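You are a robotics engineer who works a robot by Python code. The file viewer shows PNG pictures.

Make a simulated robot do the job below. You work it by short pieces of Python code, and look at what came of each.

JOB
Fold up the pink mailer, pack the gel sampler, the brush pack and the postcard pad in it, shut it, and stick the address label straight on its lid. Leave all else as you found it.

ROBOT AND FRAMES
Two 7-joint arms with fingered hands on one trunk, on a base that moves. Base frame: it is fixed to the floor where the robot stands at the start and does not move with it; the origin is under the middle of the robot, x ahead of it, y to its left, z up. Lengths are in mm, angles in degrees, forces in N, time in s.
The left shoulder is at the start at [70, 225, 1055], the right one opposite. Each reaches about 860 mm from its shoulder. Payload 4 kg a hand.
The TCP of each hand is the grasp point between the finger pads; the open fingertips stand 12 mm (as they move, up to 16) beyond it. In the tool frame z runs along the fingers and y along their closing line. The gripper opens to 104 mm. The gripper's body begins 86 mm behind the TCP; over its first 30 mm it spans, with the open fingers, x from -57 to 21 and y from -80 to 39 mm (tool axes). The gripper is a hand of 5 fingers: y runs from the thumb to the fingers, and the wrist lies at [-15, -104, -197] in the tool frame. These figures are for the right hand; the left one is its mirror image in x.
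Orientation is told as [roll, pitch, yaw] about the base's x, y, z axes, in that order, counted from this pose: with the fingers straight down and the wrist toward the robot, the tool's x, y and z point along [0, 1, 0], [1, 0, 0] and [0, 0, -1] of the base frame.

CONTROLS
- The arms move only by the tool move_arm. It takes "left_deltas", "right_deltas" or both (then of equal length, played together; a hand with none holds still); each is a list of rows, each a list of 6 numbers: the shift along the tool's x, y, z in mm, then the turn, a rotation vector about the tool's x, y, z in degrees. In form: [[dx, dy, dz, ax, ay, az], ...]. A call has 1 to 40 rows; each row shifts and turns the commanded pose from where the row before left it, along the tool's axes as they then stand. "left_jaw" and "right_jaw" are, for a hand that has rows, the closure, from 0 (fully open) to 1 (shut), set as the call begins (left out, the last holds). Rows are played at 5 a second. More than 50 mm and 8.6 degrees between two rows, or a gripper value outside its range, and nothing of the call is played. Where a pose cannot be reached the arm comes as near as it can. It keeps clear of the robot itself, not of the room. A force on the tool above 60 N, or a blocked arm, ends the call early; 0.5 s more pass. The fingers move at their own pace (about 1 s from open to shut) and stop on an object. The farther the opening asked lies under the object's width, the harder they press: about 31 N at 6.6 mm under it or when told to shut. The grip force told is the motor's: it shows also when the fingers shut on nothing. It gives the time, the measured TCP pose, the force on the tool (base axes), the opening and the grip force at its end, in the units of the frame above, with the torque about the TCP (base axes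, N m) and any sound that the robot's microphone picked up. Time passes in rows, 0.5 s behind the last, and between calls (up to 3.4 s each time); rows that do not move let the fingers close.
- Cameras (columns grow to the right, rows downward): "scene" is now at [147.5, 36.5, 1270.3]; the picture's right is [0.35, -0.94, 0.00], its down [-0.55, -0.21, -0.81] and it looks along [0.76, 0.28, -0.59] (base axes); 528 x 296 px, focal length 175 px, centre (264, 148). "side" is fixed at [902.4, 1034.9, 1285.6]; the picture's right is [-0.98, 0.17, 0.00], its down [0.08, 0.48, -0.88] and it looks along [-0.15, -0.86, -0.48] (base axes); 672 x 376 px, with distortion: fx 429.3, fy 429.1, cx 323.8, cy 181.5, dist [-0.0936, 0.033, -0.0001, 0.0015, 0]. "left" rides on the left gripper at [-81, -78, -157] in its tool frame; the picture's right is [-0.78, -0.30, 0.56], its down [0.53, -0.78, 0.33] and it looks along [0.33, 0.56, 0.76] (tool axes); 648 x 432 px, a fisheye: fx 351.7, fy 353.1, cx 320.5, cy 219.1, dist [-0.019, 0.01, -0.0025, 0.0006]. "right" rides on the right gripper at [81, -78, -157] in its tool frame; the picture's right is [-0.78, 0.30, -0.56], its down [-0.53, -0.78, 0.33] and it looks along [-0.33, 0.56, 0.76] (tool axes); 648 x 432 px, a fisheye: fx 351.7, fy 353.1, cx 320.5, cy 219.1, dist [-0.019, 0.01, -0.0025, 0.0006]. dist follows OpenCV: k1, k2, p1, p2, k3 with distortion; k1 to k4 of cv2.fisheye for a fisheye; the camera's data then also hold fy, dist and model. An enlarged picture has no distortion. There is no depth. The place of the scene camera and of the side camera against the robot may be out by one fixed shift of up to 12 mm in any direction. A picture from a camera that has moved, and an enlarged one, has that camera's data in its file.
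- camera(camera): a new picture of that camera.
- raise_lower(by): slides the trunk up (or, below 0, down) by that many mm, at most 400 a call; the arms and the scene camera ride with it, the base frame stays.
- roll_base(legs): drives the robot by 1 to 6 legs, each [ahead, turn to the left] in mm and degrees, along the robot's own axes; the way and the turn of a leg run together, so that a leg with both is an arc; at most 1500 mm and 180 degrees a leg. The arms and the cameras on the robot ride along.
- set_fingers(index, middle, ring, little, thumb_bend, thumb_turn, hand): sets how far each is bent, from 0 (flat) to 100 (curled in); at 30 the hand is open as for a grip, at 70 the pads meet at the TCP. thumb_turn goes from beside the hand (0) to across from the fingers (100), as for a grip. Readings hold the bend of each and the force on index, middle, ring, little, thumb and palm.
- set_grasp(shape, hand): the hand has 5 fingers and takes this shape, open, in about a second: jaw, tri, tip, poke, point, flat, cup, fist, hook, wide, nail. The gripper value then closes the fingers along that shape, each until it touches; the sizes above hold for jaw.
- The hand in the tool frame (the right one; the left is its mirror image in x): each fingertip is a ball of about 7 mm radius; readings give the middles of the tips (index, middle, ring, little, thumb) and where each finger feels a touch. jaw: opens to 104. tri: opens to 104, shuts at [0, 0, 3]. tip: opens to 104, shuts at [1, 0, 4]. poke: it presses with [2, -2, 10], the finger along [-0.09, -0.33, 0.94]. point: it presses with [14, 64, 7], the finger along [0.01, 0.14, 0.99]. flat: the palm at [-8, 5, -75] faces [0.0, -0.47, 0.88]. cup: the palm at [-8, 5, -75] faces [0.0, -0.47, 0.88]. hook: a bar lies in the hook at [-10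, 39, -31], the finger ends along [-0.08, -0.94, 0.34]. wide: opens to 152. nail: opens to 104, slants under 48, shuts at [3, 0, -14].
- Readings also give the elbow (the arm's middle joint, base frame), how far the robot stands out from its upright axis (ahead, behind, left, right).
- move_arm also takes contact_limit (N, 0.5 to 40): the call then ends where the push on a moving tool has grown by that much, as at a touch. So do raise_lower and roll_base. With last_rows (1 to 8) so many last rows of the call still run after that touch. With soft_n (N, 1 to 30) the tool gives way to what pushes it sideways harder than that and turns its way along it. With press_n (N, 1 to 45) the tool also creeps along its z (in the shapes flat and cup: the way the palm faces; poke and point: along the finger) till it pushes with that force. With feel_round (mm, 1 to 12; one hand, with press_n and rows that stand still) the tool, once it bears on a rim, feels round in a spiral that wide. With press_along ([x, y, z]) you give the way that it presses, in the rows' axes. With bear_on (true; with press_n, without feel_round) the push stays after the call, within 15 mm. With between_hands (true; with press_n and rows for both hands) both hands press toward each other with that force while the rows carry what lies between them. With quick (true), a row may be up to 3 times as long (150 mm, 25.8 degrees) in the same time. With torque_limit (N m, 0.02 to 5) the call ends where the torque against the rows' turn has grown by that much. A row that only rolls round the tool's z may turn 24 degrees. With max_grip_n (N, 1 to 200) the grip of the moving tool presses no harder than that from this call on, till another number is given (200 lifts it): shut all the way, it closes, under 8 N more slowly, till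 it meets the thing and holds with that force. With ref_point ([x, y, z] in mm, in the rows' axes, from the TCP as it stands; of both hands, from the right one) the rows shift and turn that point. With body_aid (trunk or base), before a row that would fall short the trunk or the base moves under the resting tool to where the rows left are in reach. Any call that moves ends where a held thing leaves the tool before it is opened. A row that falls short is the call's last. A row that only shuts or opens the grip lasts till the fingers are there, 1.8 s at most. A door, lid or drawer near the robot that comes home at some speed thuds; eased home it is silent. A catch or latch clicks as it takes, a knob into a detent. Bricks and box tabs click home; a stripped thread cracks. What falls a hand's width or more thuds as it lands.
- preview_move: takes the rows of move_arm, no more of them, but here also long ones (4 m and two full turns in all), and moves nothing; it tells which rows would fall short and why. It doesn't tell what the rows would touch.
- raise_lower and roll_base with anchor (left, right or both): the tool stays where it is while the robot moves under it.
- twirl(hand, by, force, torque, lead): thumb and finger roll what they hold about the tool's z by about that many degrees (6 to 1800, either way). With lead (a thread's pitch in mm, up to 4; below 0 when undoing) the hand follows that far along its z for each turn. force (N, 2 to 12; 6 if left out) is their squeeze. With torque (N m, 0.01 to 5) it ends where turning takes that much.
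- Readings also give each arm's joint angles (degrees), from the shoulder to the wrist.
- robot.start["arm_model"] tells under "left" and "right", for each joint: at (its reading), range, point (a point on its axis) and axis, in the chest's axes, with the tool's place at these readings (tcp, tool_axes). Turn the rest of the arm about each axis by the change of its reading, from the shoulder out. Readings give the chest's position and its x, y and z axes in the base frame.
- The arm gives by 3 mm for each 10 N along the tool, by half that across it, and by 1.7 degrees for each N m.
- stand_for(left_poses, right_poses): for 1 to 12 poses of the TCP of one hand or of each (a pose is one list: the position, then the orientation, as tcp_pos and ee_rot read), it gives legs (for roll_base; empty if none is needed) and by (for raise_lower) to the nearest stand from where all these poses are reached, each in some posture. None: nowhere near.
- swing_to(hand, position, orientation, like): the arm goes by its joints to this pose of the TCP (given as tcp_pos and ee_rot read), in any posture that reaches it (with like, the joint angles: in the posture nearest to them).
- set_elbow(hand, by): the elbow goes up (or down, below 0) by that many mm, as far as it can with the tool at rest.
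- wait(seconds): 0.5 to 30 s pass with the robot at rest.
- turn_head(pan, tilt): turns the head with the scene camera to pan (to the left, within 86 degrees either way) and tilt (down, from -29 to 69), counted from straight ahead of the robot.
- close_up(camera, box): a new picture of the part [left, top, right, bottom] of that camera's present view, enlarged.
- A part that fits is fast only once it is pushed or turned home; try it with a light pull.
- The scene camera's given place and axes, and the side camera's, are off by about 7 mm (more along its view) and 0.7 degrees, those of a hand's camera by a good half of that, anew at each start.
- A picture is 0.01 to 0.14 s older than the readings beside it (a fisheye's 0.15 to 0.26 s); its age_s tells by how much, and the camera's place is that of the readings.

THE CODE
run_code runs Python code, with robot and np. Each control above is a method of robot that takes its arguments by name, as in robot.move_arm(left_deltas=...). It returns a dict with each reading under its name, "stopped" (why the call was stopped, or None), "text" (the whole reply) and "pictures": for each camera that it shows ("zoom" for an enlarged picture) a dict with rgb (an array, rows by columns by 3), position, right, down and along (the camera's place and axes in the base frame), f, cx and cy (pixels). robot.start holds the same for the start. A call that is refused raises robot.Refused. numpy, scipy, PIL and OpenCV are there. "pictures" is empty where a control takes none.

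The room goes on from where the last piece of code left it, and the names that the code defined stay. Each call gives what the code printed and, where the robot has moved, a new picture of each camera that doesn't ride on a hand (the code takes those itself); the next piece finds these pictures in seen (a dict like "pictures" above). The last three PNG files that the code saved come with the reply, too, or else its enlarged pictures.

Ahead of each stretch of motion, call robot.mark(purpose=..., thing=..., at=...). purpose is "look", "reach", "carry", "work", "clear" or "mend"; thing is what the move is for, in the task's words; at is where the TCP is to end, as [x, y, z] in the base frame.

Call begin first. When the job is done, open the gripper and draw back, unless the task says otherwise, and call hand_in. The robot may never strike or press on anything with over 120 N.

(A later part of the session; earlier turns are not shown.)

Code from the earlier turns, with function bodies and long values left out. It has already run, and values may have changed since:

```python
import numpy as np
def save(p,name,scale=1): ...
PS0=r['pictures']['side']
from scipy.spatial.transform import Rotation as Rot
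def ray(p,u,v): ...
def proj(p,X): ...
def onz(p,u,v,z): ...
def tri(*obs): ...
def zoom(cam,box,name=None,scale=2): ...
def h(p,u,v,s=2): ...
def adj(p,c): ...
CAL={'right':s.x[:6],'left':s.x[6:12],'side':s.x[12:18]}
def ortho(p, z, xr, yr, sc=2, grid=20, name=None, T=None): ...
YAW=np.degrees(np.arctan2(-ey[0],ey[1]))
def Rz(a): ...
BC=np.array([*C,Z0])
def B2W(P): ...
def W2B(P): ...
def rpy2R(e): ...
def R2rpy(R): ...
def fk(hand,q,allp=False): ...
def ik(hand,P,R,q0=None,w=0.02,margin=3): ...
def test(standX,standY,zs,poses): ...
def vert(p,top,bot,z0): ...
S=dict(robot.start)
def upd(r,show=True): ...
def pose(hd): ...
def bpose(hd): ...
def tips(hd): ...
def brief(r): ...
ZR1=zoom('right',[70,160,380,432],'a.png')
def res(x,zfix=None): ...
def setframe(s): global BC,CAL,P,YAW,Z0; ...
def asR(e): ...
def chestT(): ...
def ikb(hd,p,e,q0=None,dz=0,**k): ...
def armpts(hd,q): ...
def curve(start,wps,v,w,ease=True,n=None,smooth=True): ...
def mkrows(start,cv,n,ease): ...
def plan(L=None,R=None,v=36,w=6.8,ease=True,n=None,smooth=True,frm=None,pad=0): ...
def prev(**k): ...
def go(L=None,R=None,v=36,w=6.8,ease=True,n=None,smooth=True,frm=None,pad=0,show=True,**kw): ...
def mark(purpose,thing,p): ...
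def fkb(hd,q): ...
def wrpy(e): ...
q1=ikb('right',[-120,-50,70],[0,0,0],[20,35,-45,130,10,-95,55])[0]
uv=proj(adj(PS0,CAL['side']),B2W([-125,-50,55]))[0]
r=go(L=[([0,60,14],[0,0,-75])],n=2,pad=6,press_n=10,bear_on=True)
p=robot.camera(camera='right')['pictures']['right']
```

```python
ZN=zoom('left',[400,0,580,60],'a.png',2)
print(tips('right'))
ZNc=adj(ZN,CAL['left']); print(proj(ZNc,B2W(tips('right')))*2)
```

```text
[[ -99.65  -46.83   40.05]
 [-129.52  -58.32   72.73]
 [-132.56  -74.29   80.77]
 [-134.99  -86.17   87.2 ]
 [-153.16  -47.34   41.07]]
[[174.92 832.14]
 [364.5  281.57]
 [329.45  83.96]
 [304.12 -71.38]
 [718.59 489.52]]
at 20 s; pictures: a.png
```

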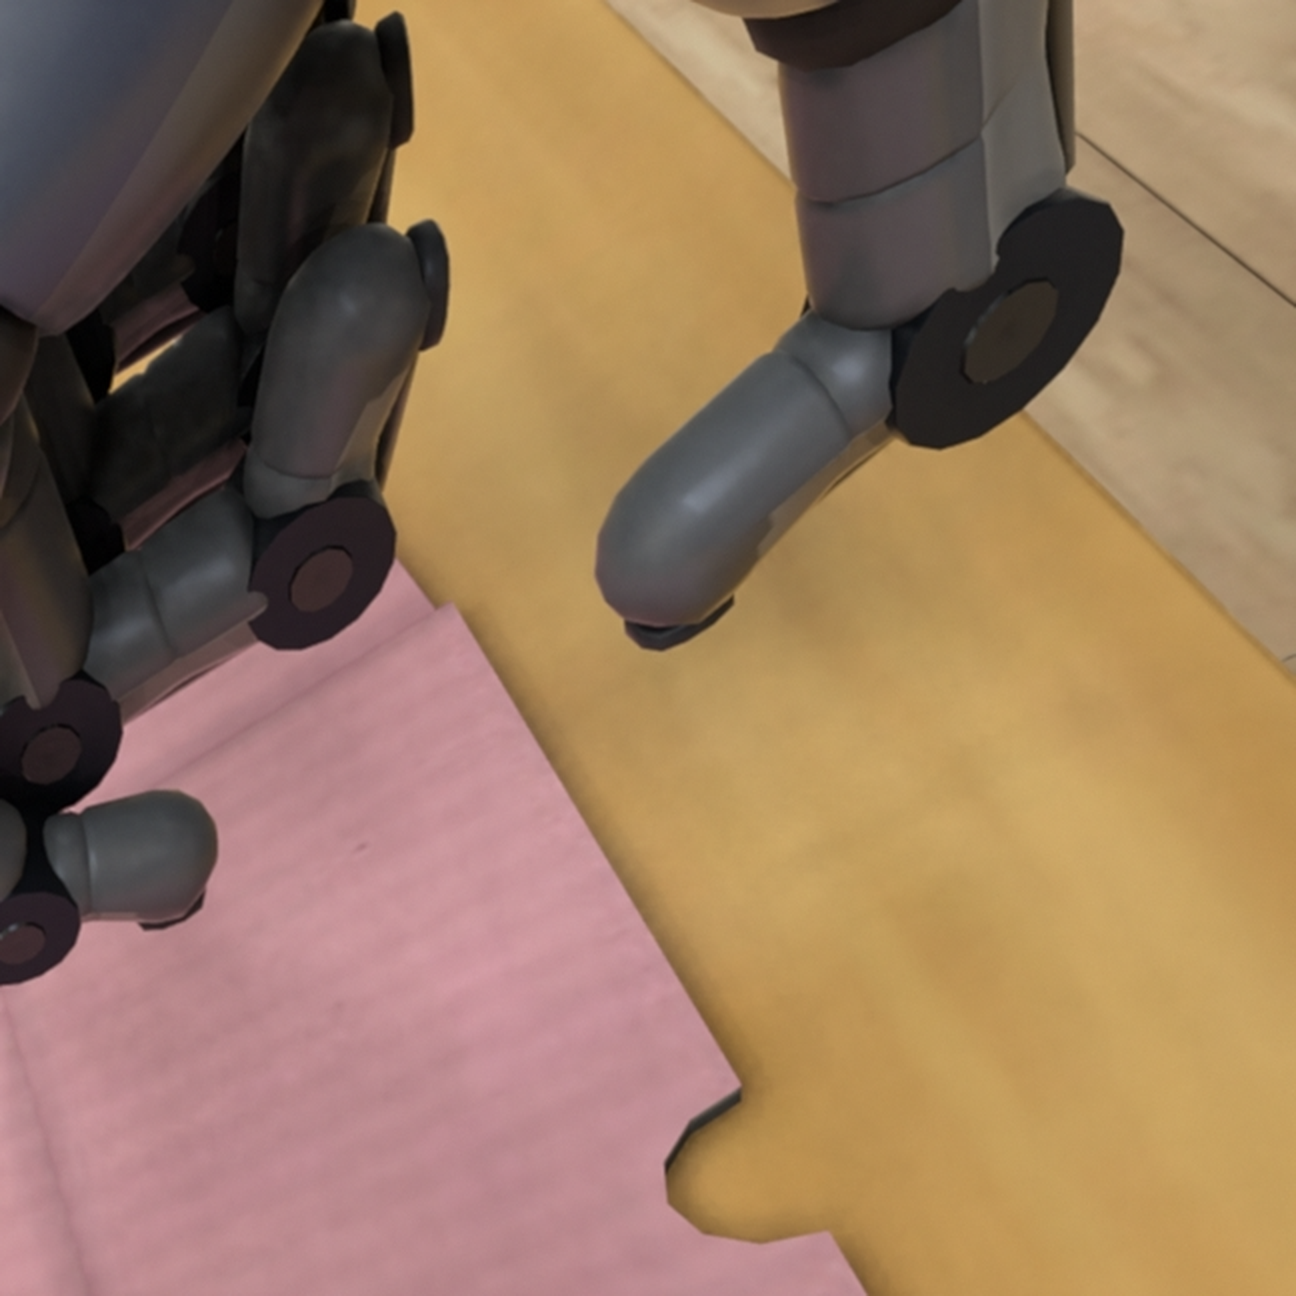

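```python
def ony(p,u,v,Y):
    o,d=ray(p,u,v); o=W2B(o); d=d@Rz(YAW); return o+d*(Y-o[1])/d[1]
def onx(p,u,v,X):
    o,d=ray(p,u,v); o=W2B(o); d=d@Rz(YAW); return o+d*(X-o[0])/d[0]
def onzb(p,u,v,Z): return W2B(onz(p,u,v,BC[2]+Z))
for nm,u,v,Y in [('thumb IP',1010,332,-36),('thumb ball',672,555,-47),('thumb nail near corner',660,648,-42),('thumb nail back',730,605,-42),('idx DIP',22,942,-38),('idx ball',160,852,-47),('idx nail',200,905,-44),('idx nail b',145,928,-43)]:
    print(nm,ony(ZNc,*h(ZN,u,v)[1:],Y))
print(onzb(ZNc,*h(ZN,741,1087)[1:],-.5),onzb(ZNc,*h(ZN,830,1232)[1:],-.5),onzb(ZNc,*h(ZN,455,603)[1:],-.5))
```

```text
thumb IP [-170.19  -36.     48.44]
thumb ball [-148.97  -47.     37.55]
thumb nail near corner [-146.03  -42.     32.35]
thumb nail back [-152.13  -42.     32.67]
idx DIP [-81.13 -38.    45.14]
idx ball [-97.5  -47.    38.69]
idx nail [-99.39 -44.    31.52]
idx nail b [-93.17 -43.    33.54]
[-142.09  -11.22   -0.5 ] [-142.2    10.54   -0.5 ] [-142.63 -108.27   -0.5 ]
at 20 s; pictures: none, as the robot has not moved
```

```python
def tcp_for(pt,e,off):  # TCP so that the tool-frame point off lies at pt
    return np.array(pt,float)-asR(e)@np.array(off,float)
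def touches(hd):
    p,R=bpose(hd); t=S.get(hd+'_touch'); return t
NT=np.array([1.6,-27+3.2,-15.2+9.5])
e=[0,-8,0]
mark('reach','pink mailer front wall',tcp_for([-148,-50,-2.7],e,NT))
r=go(R=[(tcp_for([-149,-50,1.5],e,NT),e)],v=14)
r=go(R=[(tcp_for([-149,-50,-0.5],e,NT),e)],n=1,pad=4,press_n=3)
print(r.get('right_touch'),S['right_fingertips'],r.get('right_mean force'),r.get('left_still pressing with'))
p,R=bpose('right'); print(p+R@NT, tips('right')[[0,4]])
```

```text
t 21.4 stopped: None {}
  L [ 0.5 60.1 11.3] [  0.2  -0.1 -74.7] F [-1.   3.   9.5] w 3.2 ff [0.0, 0.0, 0.1, 0.1, 9.9, 0.0] q [ 43  20 -53  88  61 -67 -27]
  R [-124.4  -52.2   -1.9] [ 0.  -7.7  0.1] F [-0.  -0.1 -1. ] w 40.3 ff [0.1, 0.0, 0.0, 0.1, 0.2, 0.0] q [  8  35 -53 131 -11 -83  61]
  >> ["right joints allow a turn about the tool's z of: [70.0, -300.0]"]
t 22.6 stopped: None {}
  L [ 0.3 60.2 11.1] [  0.2  -0.1 -74.7] F [-1.2  3.5  9.3] w 3.6 ff [0.3, 0.0, 0.1, 0.0, 8.7, 0.1] q [ 43  20 -54  88  61 -67 -27]
  R [-123.   -52.2   -6.1] [-0.  -8.1 -0.1] F [-1.4 -1.2  3.6] w 40.3 ff [0.1, 0.1, 0.0, 0.0, 3.2, 0.1] q [  8  35 -53 130 -12 -82  61]
  >> ["right joints allow a turn about the tool's z of: [70.0, -300.0]"]
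[None, None, None, None, [-2.1, -29.8, -8.1]] [[2.1, 26.5, -13.9], [-9.5, -3.2, -46.7], [-25.5, -6.2, -54.7], [-37.4, -8.6, -61.1], [1.6, -27.0, -15.2]] [0.0, -0.22, 0.93] 10
[-147.35  -50.59   -3.8 ] [[ -98.71  -50.17   11.41]
 [-151.86  -50.59    5.16]]
at 23 s; pictures: scene, side
```

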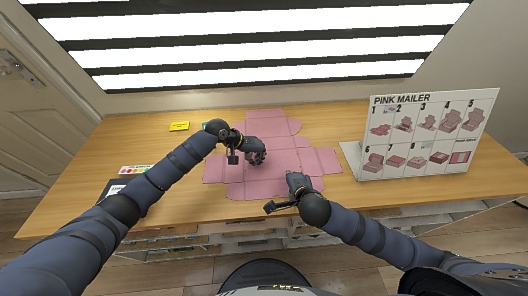

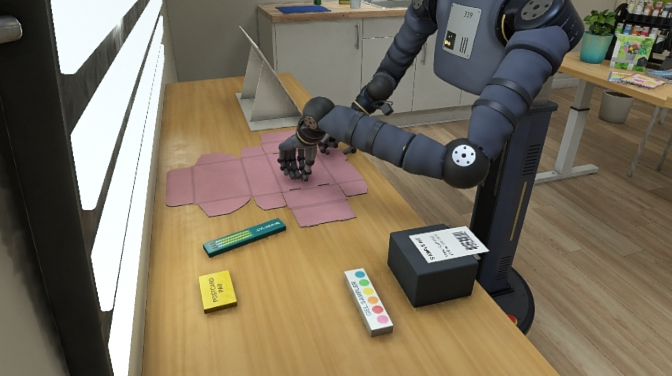

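```python
def look(cam,p,half,name,scale=1.5):
    pic=robot.camera(camera=cam)['pictures'][cam]; c=adj(pic,CAL[cam]); H,W=pic['rgb'].shape[:2]
    u,v=proj(c,B2W(p))[0]; d=np.linalg.norm(B2W(p)-c['position']); hp=half/d*pic['f']
    hx,hy=(hp,hp) if cam in('left','right') else (hp*1.78,hp)
    box=[max(0,u-hx),max(0,v-hy),min(W,u+hx),min(H,v+hy)]
    z=zoom(cam,box,name,scale); return adj(z,CAL[cam])
ZN=look('left',[-145,-50,3],28,'a.png')
ZN2=look('right',[-145,-50,3],28,'b.png')
print(proj(ZN,B2W(tips('right')[4]))*1.5,proj(ZN2,B2W(tips('right')[4]))*1.5)
```

```text
[[507.33 482.82]] [[495.16 558.4 ]]
at 23 s; pictures: a.png, b.png
```

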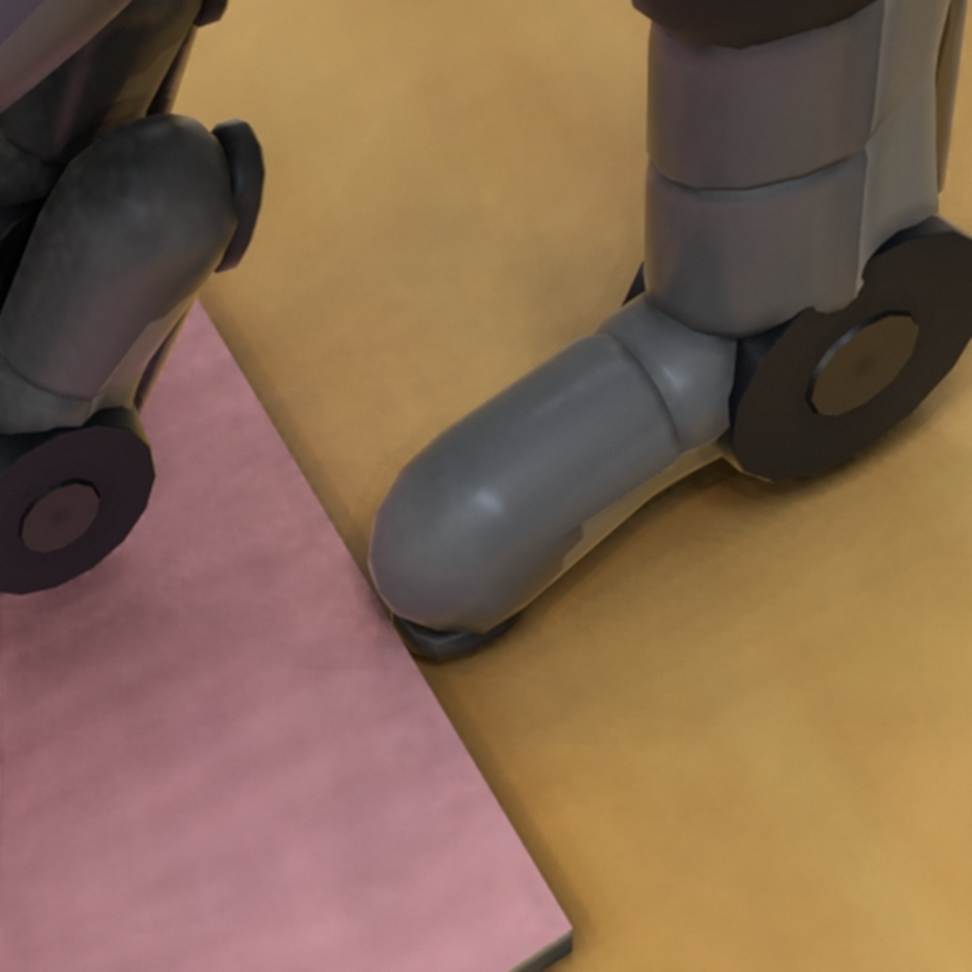

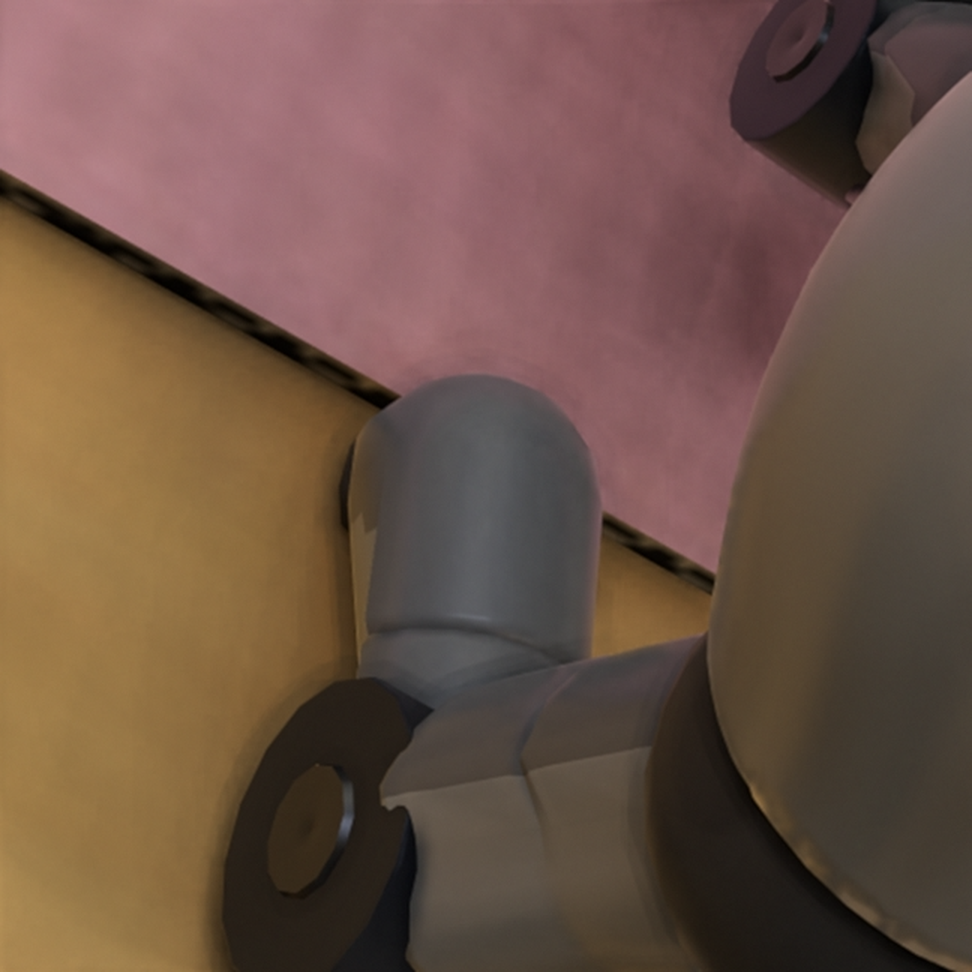

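```python
def rel(hd,d,e=None):
    p,R=bpose(hd); return (p+np.array(d,float),R if e is None else e)
def along(hd,d): return (bpose(hd)[1].T@np.array(d,float)).round(4).tolist()
mark('work','pink mailer front wall',rel('right',[7,0,0])[0])
r=go(R=[rel('right',[7,0,0])],n=4,ease=False,press_n=3,press_along=along('right',[0,0,-1]))
print(r.get('right_touch'),S['right_fingertips'][4],r.get('left_still pressing with'),tips('right')[4])
ZN=look('left',[-140,-50,3],28,'a.png')
ZN2=look('right',[-140,-50,3],28,'b.png')
```

```text
t 23.9 stopped: None {}
  L [ 1.6 59.5 10.7] [  0.3  -0.5 -74.8] F [-0.1  1.2 12. ] w 2.0 ff [3.4, 0.0, 0.1, 0.0, 8.7, 0.0] q [ 42  20 -53  88  61 -66 -28]
  R [-117.1  -52.9   -6. ] [-0.  -8.  -0.1] F [-4.5 -0.8  1.6] w 40.9 ff [0.1, 0.0, 0.0, 0.0, 5.3, 0.1] q [  9  35 -52 130 -11 -82  61]
  >> ["right joints allow a turn about the tool's z of: [70.0, -300.0]"]
[None, None, None, None, [-1.7, -27.1, -6.0]] [2.2, -28.6, -14.0] 10 [-147.4   -50.69    3.9 ]
at 24 s; pictures: scene, side, a.png, b.png
```

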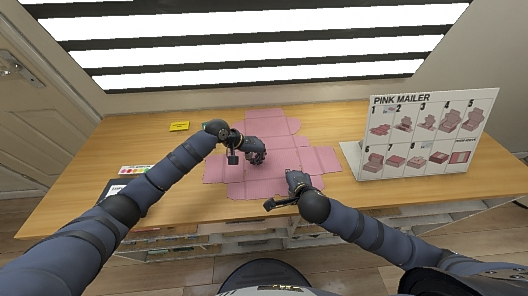

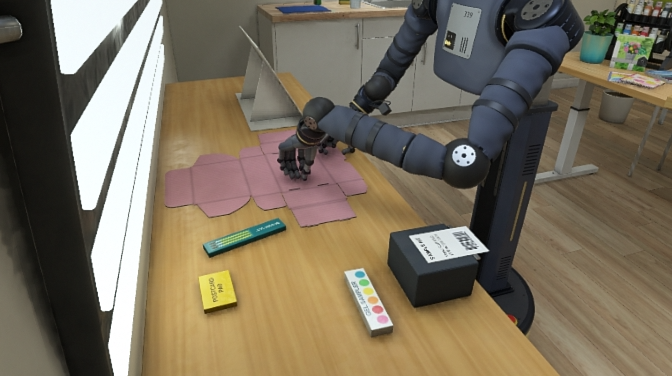

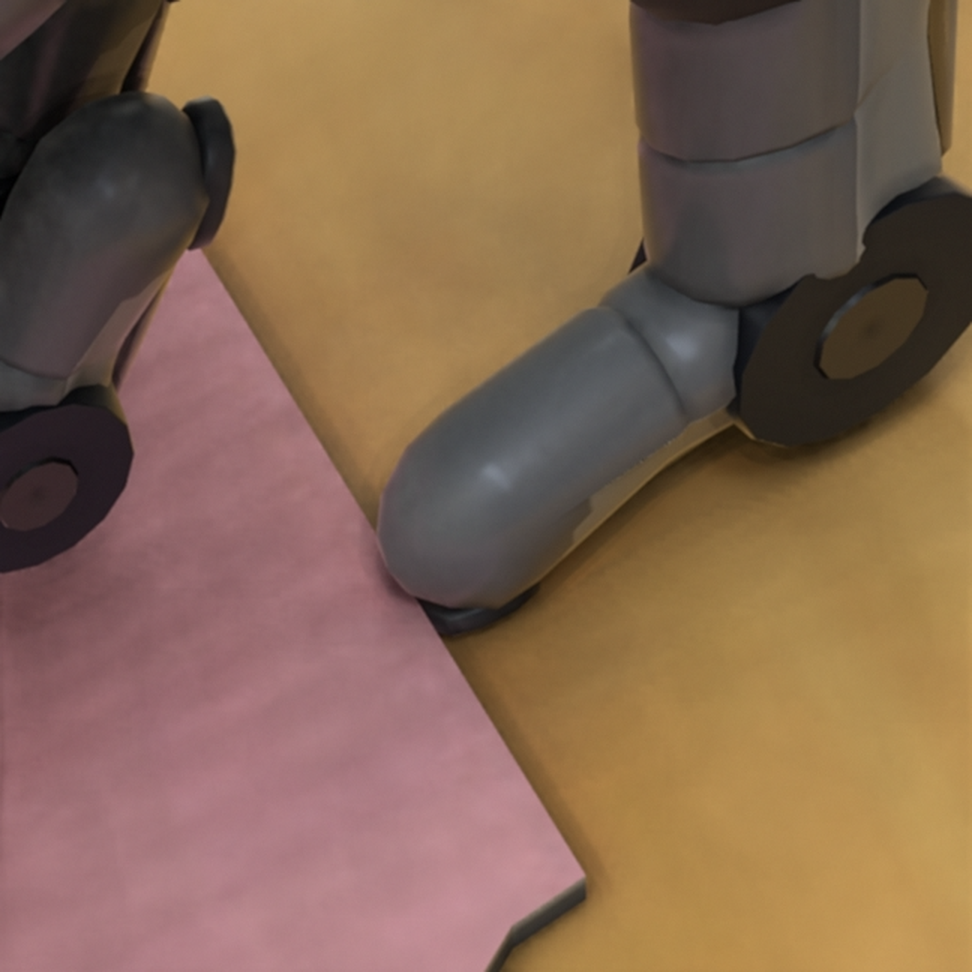

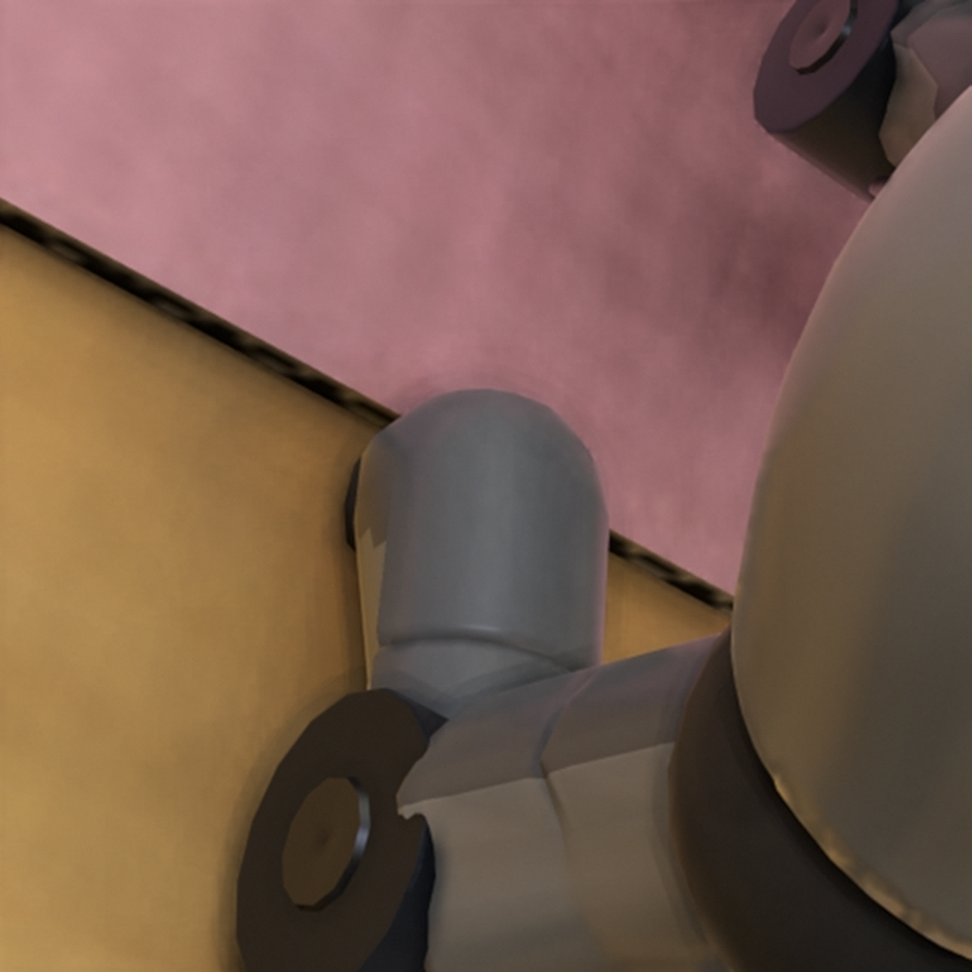

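```python
def arcF(th,r,X0=-68.5,z0=-1): th=np.radians(th); return np.array([X0-r*np.cos(th),0,z0+r*np.sin(th)])
p0,Rr=bpose('right')
r=go(R=[(p0+arcF(t,73-0.04*t)-arcF(0,73),Rr) for t in (5,10,15,20,25)],n=6)
print(r.get('right_touch'),S['right_fingertips'][4],r.get('left_still pressing with'),tips('right')[4])
ZN=look('left',[-125,-50,20],50,'a.png')
ZN2=look('right',[-135,-50,25],50,'b.png')
```

```text
t 25.6 stopped: None {}
  L [ 2.2 59.4 10.7] [  0.2  -0.4 -74.8] F [0.7 0.8 7.3] w 3.9 ff [7.1, 0.5, 0.0, 0.1, 7.6, 0.0] q [ 42  20 -53  88  61 -66 -28]
  R [-108.   -53.3   23.6] [-0.  -8.1 -0.1] F [ 0.7  1.5 -0.2] w 40.5 ff [0.1, 0.1, 0.1, 0.1, 0.0, 0.1] q [ 12  34 -50 133  -7 -86  58]
  >> ["right joints allow a turn about the tool's z of: [70.0, -300.0]"]
None [1.3, -28.0, -15.2] 10 [-137.85  -51.93   34.72]
at 26 s; pictures: scene, side, a.png, b.png
```

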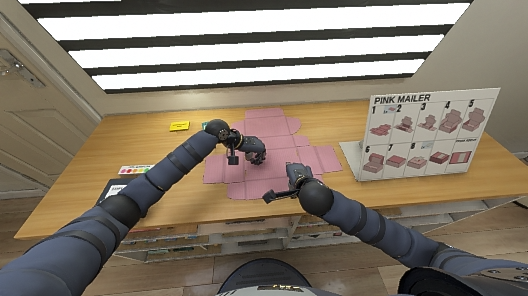

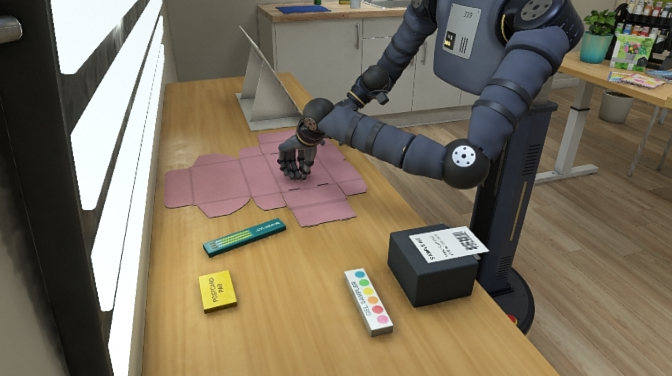

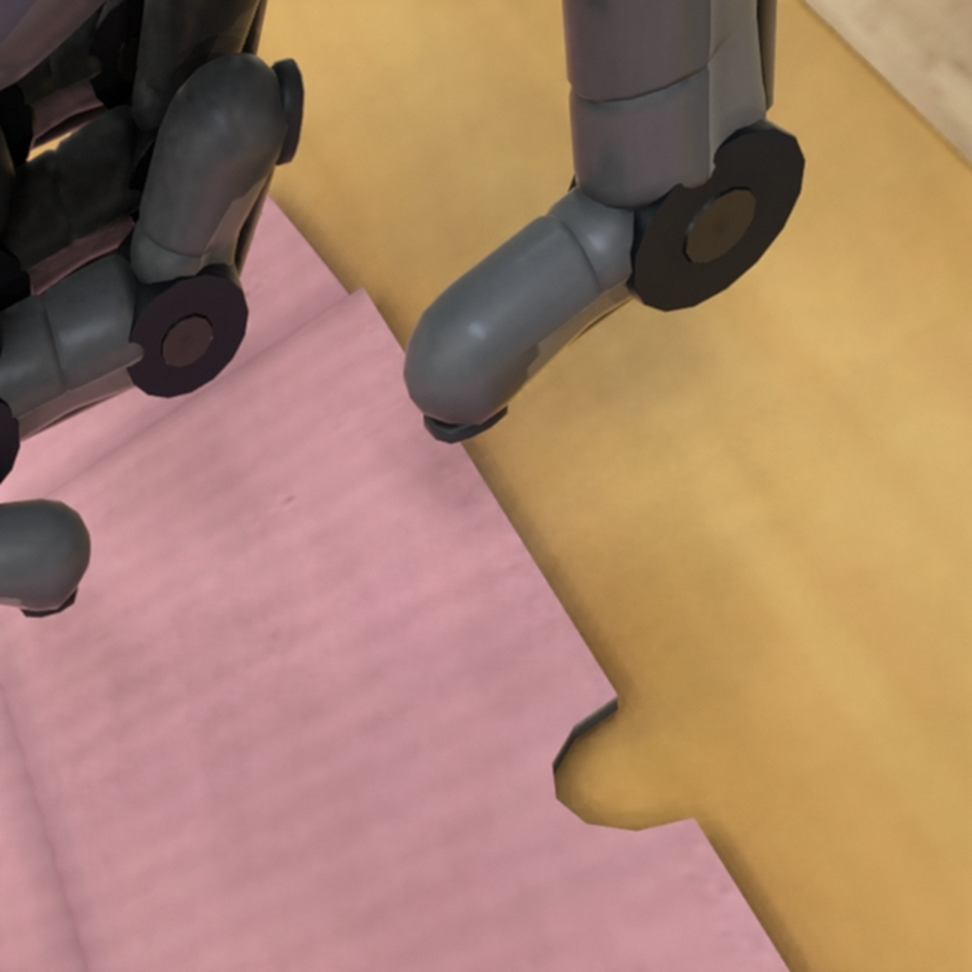

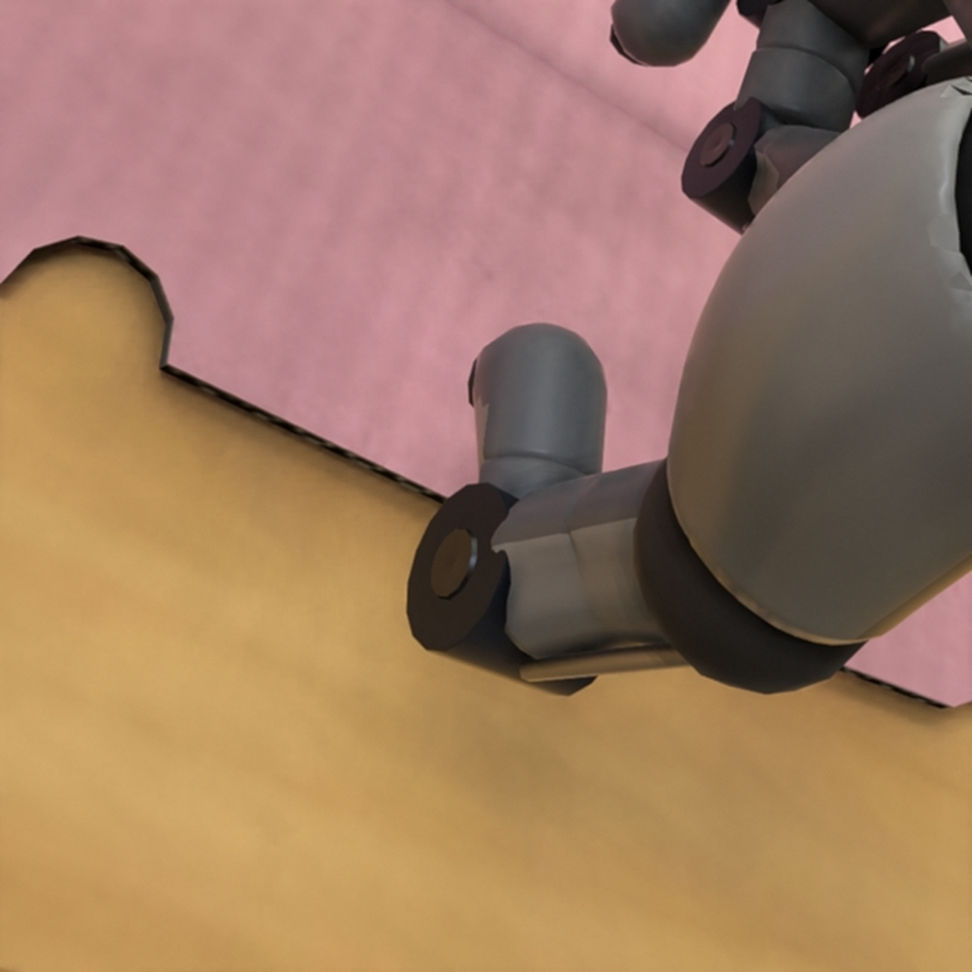

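```python
def trib(*o):
    X,e=tri(*o); return W2B(X),e
print(trib(h(ZN,617,697,1.5),h(ZN2,165,366,1.5)))
print(onzb(ZN,*h(ZN,617,697,1.5)[1:],-.5),onzb(ZN,*h(ZN,694,819,1.5)[1:],-.5),onzb(ZN,*h(ZN,363,289,1.5)[1:],-.5),onzb(ZN2,*h(ZN2,165,366,1.5)[1:],-.5))
z=look('side',[-110,140,0],35,'a.png',2)
z=look('left',[-100,130,0],60,'b.png')
```

```text
(array([-137.81,  -16.07,    0.86]), [0.2, 0.2])
[-138.03  -17.37   -0.5 ] [-138.5    4.3   -0.5] [-136.27 -115.28   -0.5 ] [-137.45  -16.22   -0.5 ]
at 26 s; pictures: a.png, b.png
```

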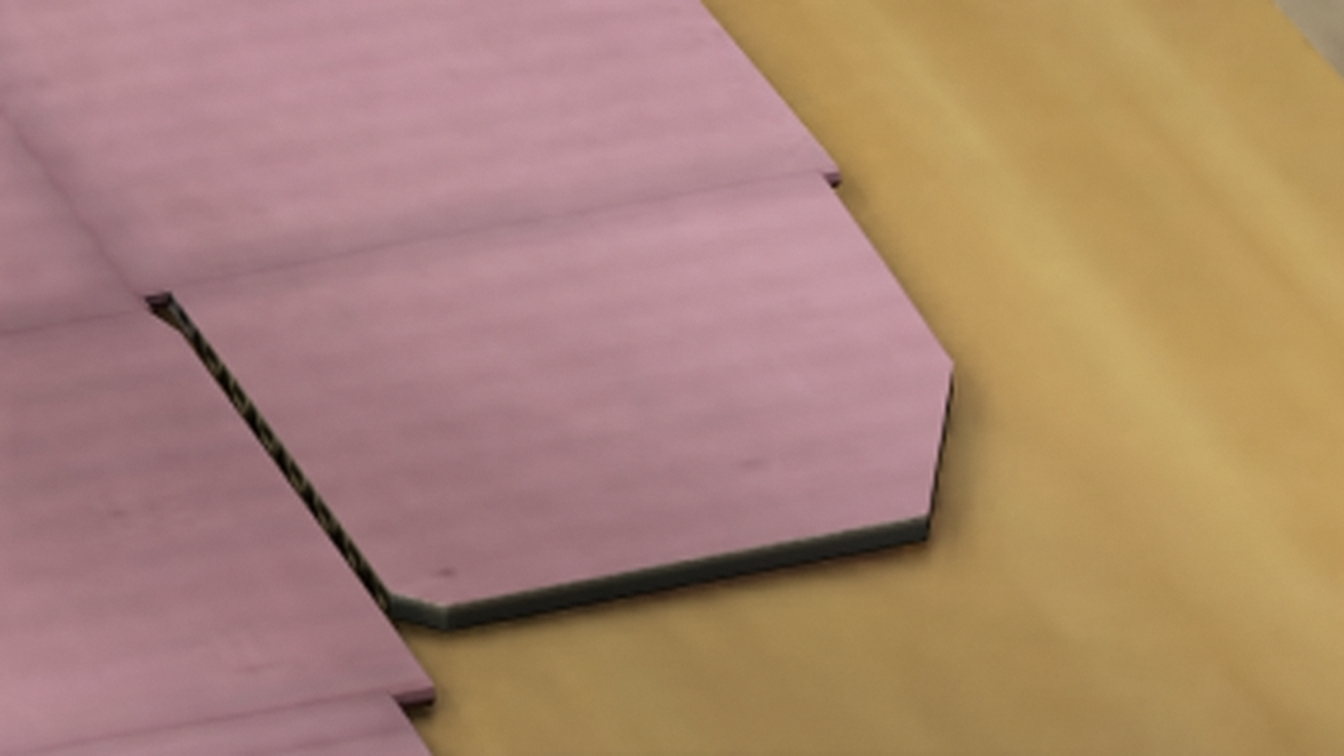

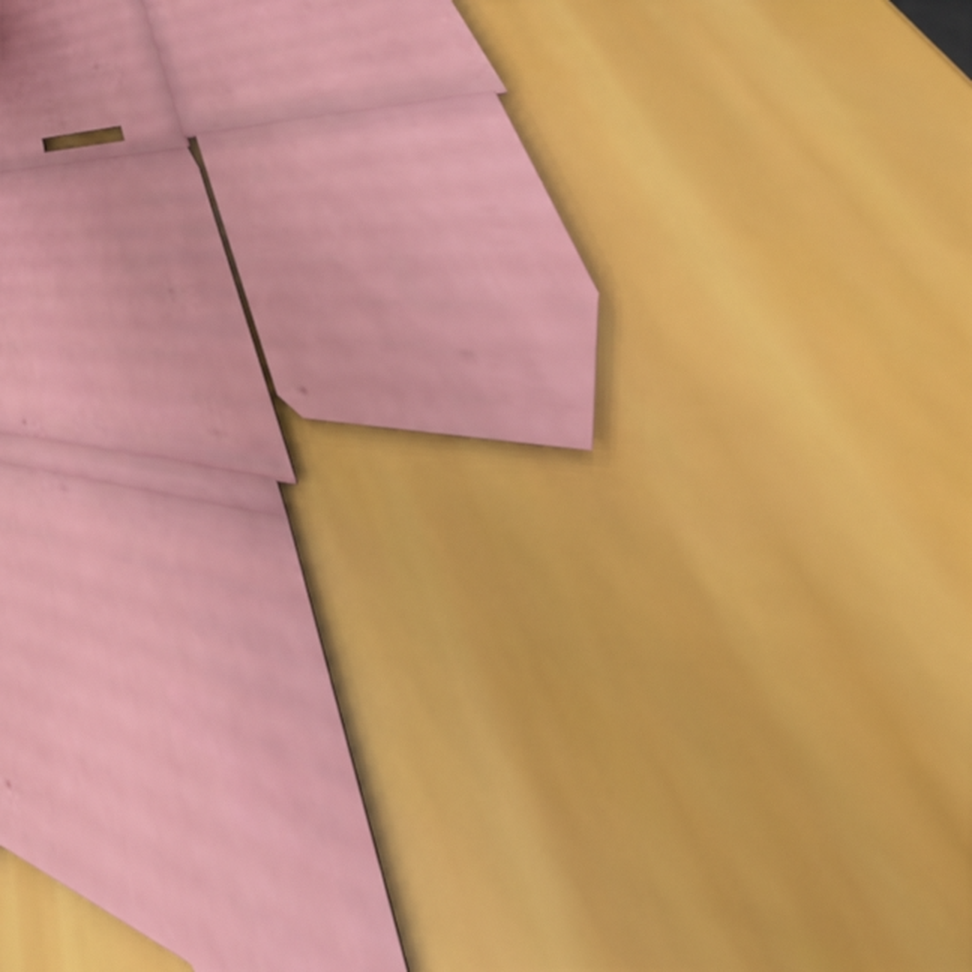

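```python
ZR1c=adj(ZR1,CAL['right'])
E=[onzb(ZR1c,*h(ZR1,u,v)[1:],-3) for u,v in [(0,1046),(480,1165),(1020,1296)]]
print(np.array(E))
zz=look('right',[-190,0,0],110,'a.png')
zc=look('scene',[-60,20,0],170,'b.png',2)
```

```text
[[-197.56  234.91   -3.  ]
 [-197.23   70.91   -3.  ]
 [-195.73 -190.38   -3.  ]]
at 26 s; pictures: a.png, b.png
```

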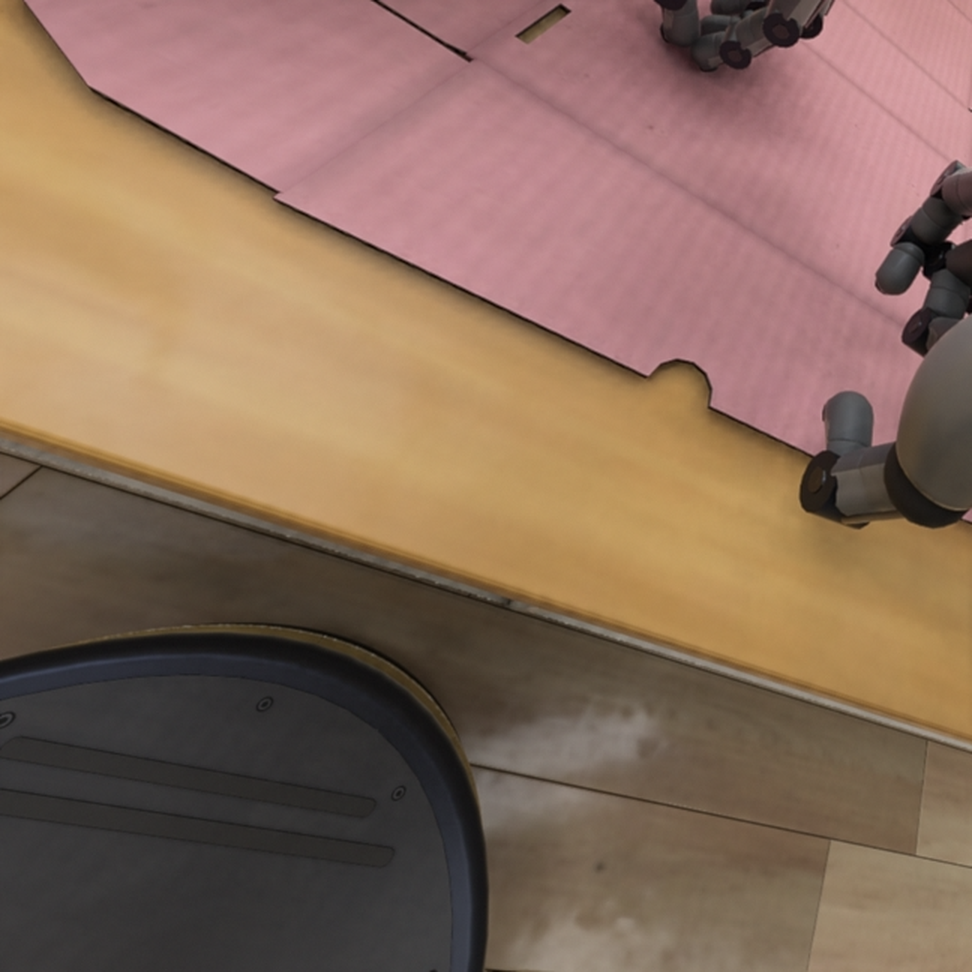

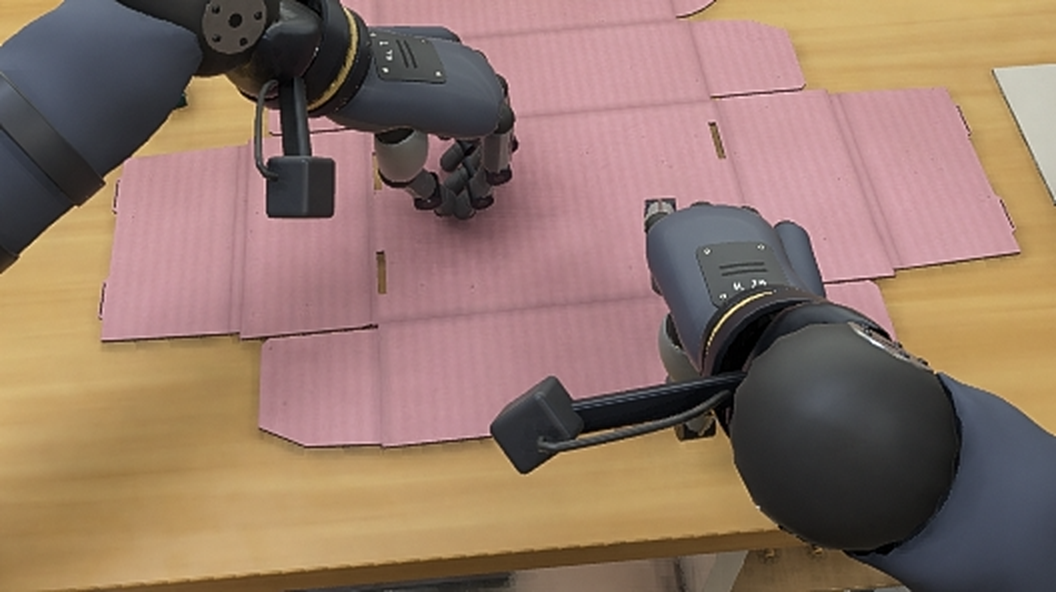

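```python
print([onzb(zz,*h(zz,u,v,1.5)[1:],-3) for u,v in [(0,420),(970,731)]])
mark('reach','pink mailer base',[6,-5,40])
r=go(L=[([15,95,55],[0,0,-72]),([90,290,70],[0,0,-60])],R=[([-70,-45,45],[0,-5,0]),([6,-5,40],[0,0,1])])
upd(robot.set_grasp(shape='jaw',hand='right'),False)
r=go(R=[([6,-5,15],[0,0,1])],v=14,right_jaw=0.08)
print(tips('right'))
mark('work','pink mailer base',[6,-5,11])
r=go(R=[([6,-5,13],[0,0,1])],n=1,pad=5,press_n=10,bear_on=True)
print(tips('right'),r.get('right_touch'),S['right_fingertips'])
```

```text
[array([-196.5 ,  100.71,   -3.  ]), array([-195.43, -145.73,   -3.  ])]
t 28.3 stopped: None {}
  L [ 89.8 290.4  63.7] [ -0.1   0.1 -60.1] F [ 0.2 -0.7  0.2] w 2.9 ff [0.1, 0.0, 0.0, 0.0, 0.1, 0.1] q [ 46  38 -39  78  76 -72 -40]
  R [ 5.  -4.6 39.4] [0.3 0.  0.9] F [0.3 0.5 0.4] w 40.5 ff [0.0, 0.1, 0.0, 0.1, 0.0, 0.0] q [ 31  19 -47 109   9 -90  48]
  >> ["left joints allow a turn about the tool's z of: [80.0, -130.0]", "right joints allow a turn about the tool's z of: [50.0, -220.0]"]
t 30.2 stopped: None {}
  L [ 89.7 290.4  63.6] [ -0.1   0.1 -60.1] F [ 0.5 -0.8 -0.5] w 2.9 ff [0.0, 0.1, 0.1, 0.0, 0.0, 0.0] q [ 46  38 -39  78  76 -72 -40]
  R [ 6.6 -5.3 16.2] [-0.3  0.   1.4] F [-0.6 -0.4  0.1] w 93.6 ff [0.0, 0.0, 0.0, 0.1, 0.0, 0.1] q [ 29  19 -48 106   7 -86  48]
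  >> ["right joints allow a turn about the tool's z of: [60.0, -220.0]"]
[[ 61.38   2.69  11.98]
 [ 63.   -14.47  13.07]
 [ 62.74 -32.36  16.86]
 [ 62.5  -47.08  34.94]
 [-48.83  -6.73  14.02]]
t 31.9 stopped: None {}
  L [ 88.  290.2  65.1] [  0.    0.1 -60.1] F [ 0.5  0.  -0.6] w 2.9 ff [0.0, 0.0, 0.0, 0.0, 0.1, 0.1] q [ 46  38 -39  78  76 -72 -40]
  R [ 6.5 -3.8 10.3] [ 0.2 -1.3  0.8] F [-1.1 -0.6 10. ] w 92.5 ff [0.0, 10.2, 0.0, 0.1, 0.8, 0.1] q [ 28  19 -48 106   6 -84  49]
  >> ["right joints allow a turn about the tool's z of: [60.0, -220.0]"]
[[ 61.44   3.68   7.39]
 [ 61.51 -14.02   6.92]
 [ 62.34 -31.43  11.98]
 [ 61.54 -46.3   29.91]
 [-49.18  -4.3    7.15]] [None, [-10.2, 57.3, 11.6], None, None, [-0.8, -55.8, 8.8]] [[6.7, 55.0, 4.2], [-11.0, 54.8, 4.6], [-28.4, 55.5, -0.5], [-43.2, 54.9, -18.5], [0.3, -55.7, 1.9]]
at 32 s; pictures: scene, side
```

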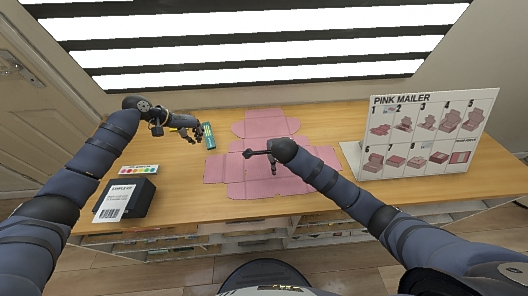

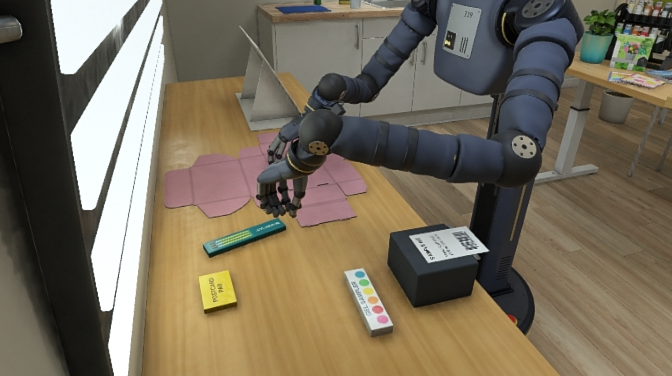

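```python
p,Rr=bpose('right')
mark('work','pink mailer',p+[-162,3,0])
r=go(R=[(p+[-42,3,0],Rot.from_euler('yz',[-1.2,-1.2],degrees=True).as_matrix()@Rr)],v=12,press_n=9,bear_on=True,press_along=along('right',[0,0,-1]))
print(tips('right')[[1,4]],r.get('right_touch'))
def topmap(cam,xr,yr,z=-0.5,sc=2.2,name='a.png',grid=20):
    pic=robot.camera(camera=cam)['pictures'][cam]; c=adj(pic,CAL[cam]); H,W=pic['rgb'].shape[:2]
    uv=proj(c,B2W([[x,y,z] for x in np.linspace(*xr,5) for y in np.linspace(*yr,5)]))
    box=[max(0,uv[:,0].min()),max(0,uv[:,1].min()),min(W,uv[:,0].max()),min(H,uv[:,1].max())]
    zc=adj(zoom(cam,box),CAL[cam]); ortho(zc,z,xr,yr,sc,grid,name,B2W); return zc
topmap('right',(-220,120),(-140,280),name='a.png');
```

```text
t 33.2 stopped: None {}
  L [ 87.9 290.1  64.3] [ -0.1   0.1 -60.1] F [-1.1 -0.  -0.3] w 2.9 ff [0.1, 0.0, 0.0, 0.1, 0.0, 0.0] q [ 46  38 -39  78  76 -72 -40]
  R [-33.3  -1.2  10.8] [ 0.3 -1.2 -0.3] F [ 3.8 -0.3  9.8] w 87.7 ff [0.0, 0.1, 0.1, 0.1, 9.3, 0.1] q [ 24  20 -49 114   2 -89  52]
  >> ["right joints allow a turn about the tool's z of: [50.0, -240.0]"]
[[ 20.16 -12.75   8.08]
 [-81.27  -0.15   6.61]] [None, None, None, None, [4.2, -53.5, 11.7]]
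at 34 s; pictures: scene, side, a.png
```

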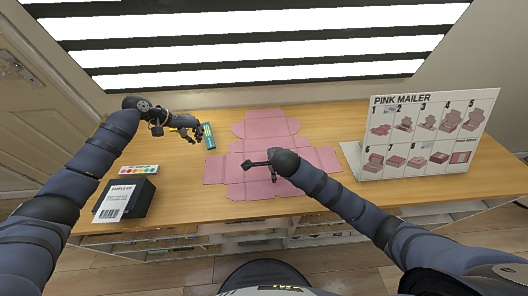

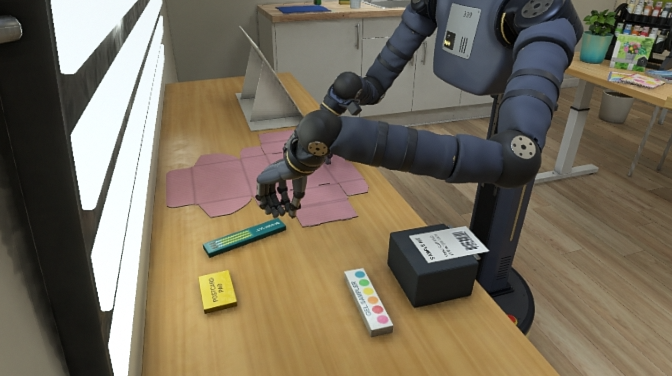

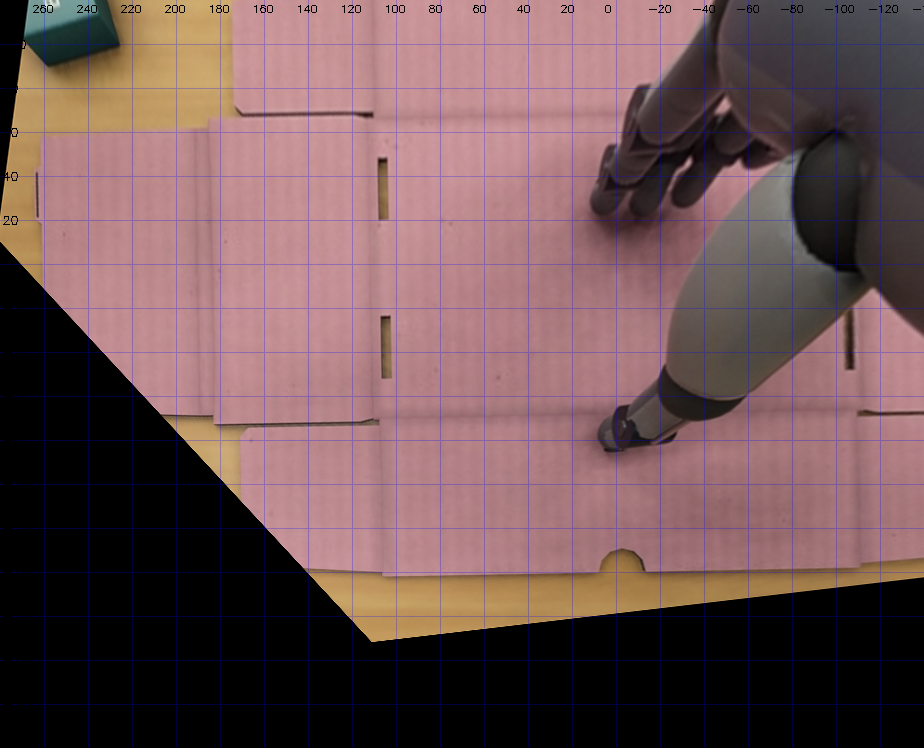

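```python
mark('mend','pink mailer',[-3,4,14])
p,Rr=bpose('right')
r=go(R=[(p+[6,1,10],[-1,-2,0]),([-4,4,17],[-2.5,-3,0])],v=15,right_jaw=0.0,show=False)
r=upd(robot.set_fingers(hand='right',thumb_bend=14),False)
print(tips('right'),S['right_fingertips'],S['right_bend'])
p,Rr=bpose('right')
r=go(R=[(p+[0,0,-5],Rr)],n=1,pad=4,press_n=8,bear_on=True,press_along=along('right',[0,0,-1]))
print(tips('right')[[0,1,4]],r.get('right_touch'),S['right_fingertips'])
```

```text
>> ["right joints allow a turn about the tool's z of: [60.0, -230.0]"]
[[ 52.85  10.06  12.34]
 [ 52.34  -6.97  11.92]
 [ 51.94 -23.65  17.09]
 [ 49.49 -37.56  35.97]
 [-78.1    3.52  13.19]] [[5.9, 59.1, 2.8], [-11.1, 58.6, 4.0], [-28.0, 58.5, -0.4], [-42.8, 57.1, -18.7], [-1.2, -71.6, -4.8]] [30.0, 30.0, 30.0, 31.0, 18.0, 97.0]
t 36.7 stopped: None {}
  L [ 87.4 290.   64.4] [ -0.1   0.1 -60.1] F [-0.4 -0.1  0.1] w 2.9 ff [0.0, 0.0, 0.0, 0.0, 0.0, 0.1] q [ 46  38 -39  78  76 -72 -40]
  R [-6.6  4.6  7. ] [-2.7 -3.9 -0.2] F [-1.2 -0.   7.7] w 116.9 ff [0.0, 6.1, 0.0, 0.0, 1.3, 0.1] q [ 26  18 -50 108  -2 -86  51]
  >> ["right joints allow a turn about the tool's z of: [60.0, -230.0]"]
[[ 52.58  10.2    7.97]
 [ 50.88  -7.38   8.59]
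 [-79.79   3.     7.03]] [None, [-6.9, 61.5, 11.3], None, None, [-1.7, -73.4, 2.1]] [[5.9, 59.1, 2.8], [-11.7, 57.5, 2.9], [-28.0, 58.5, -0.4], [-42.8, 57.1, -18.7], [-2.1, -73.0, -4.9]]
at 37 s; pictures: scene, side
```

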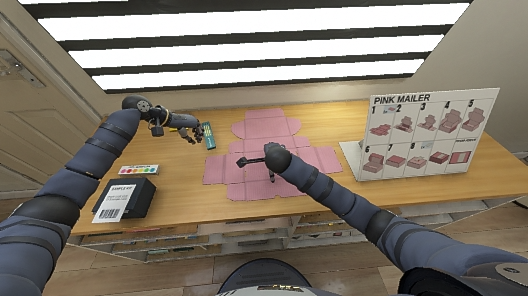

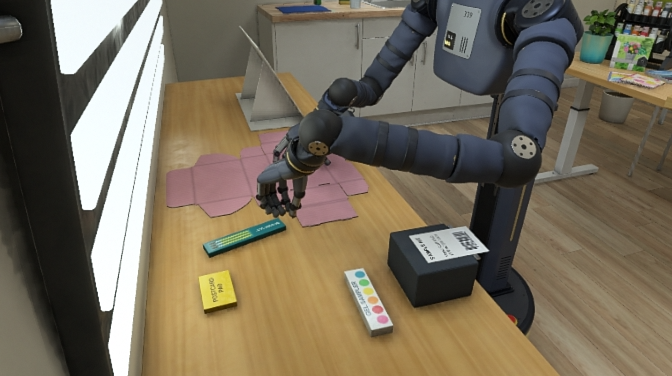

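```python
mark('mend','pink mailer',[-45,4,12])
r=go(R=[([-12,4,20],[-1,0,0]),([-42,4,24],[0,11,0])],v=25,show=False)
r=upd(robot.set_fingers(hand='right',index=8,middle=8,ring=8,little=8,thumb_bend=62),False)
print(tips('right'),S['right_fingertips'],S['right_bend'],bpose('right')[0])
```

```text
>> ["right joints allow a turn about the tool's z of: [50.0, -230.0]", 'stopped in row 3 (right hand): the held thing left the tool; the commanded pose is now the measured one']
[[ 69.19  14.16  24.07]
 [ 81.17  -7.86  21.44]
 [ 75.15 -26.57  27.78]
 [ 56.29 -45.61  41.21]
 [-37.85   6.88   9.9 ]] [[10.3, 82.9, -11.6], [-11.7, 94.9, -8.9], [-30.5, 88.7, -14.8], [-49.7, 69.5, -27.5], [3.5, -23.8, 5.1]] [11.0, 8.0, 8.0, 11.0, 33.0, 100.0] [-13.93   3.51  14.52]
at 39 s; pictures: scene, side
```

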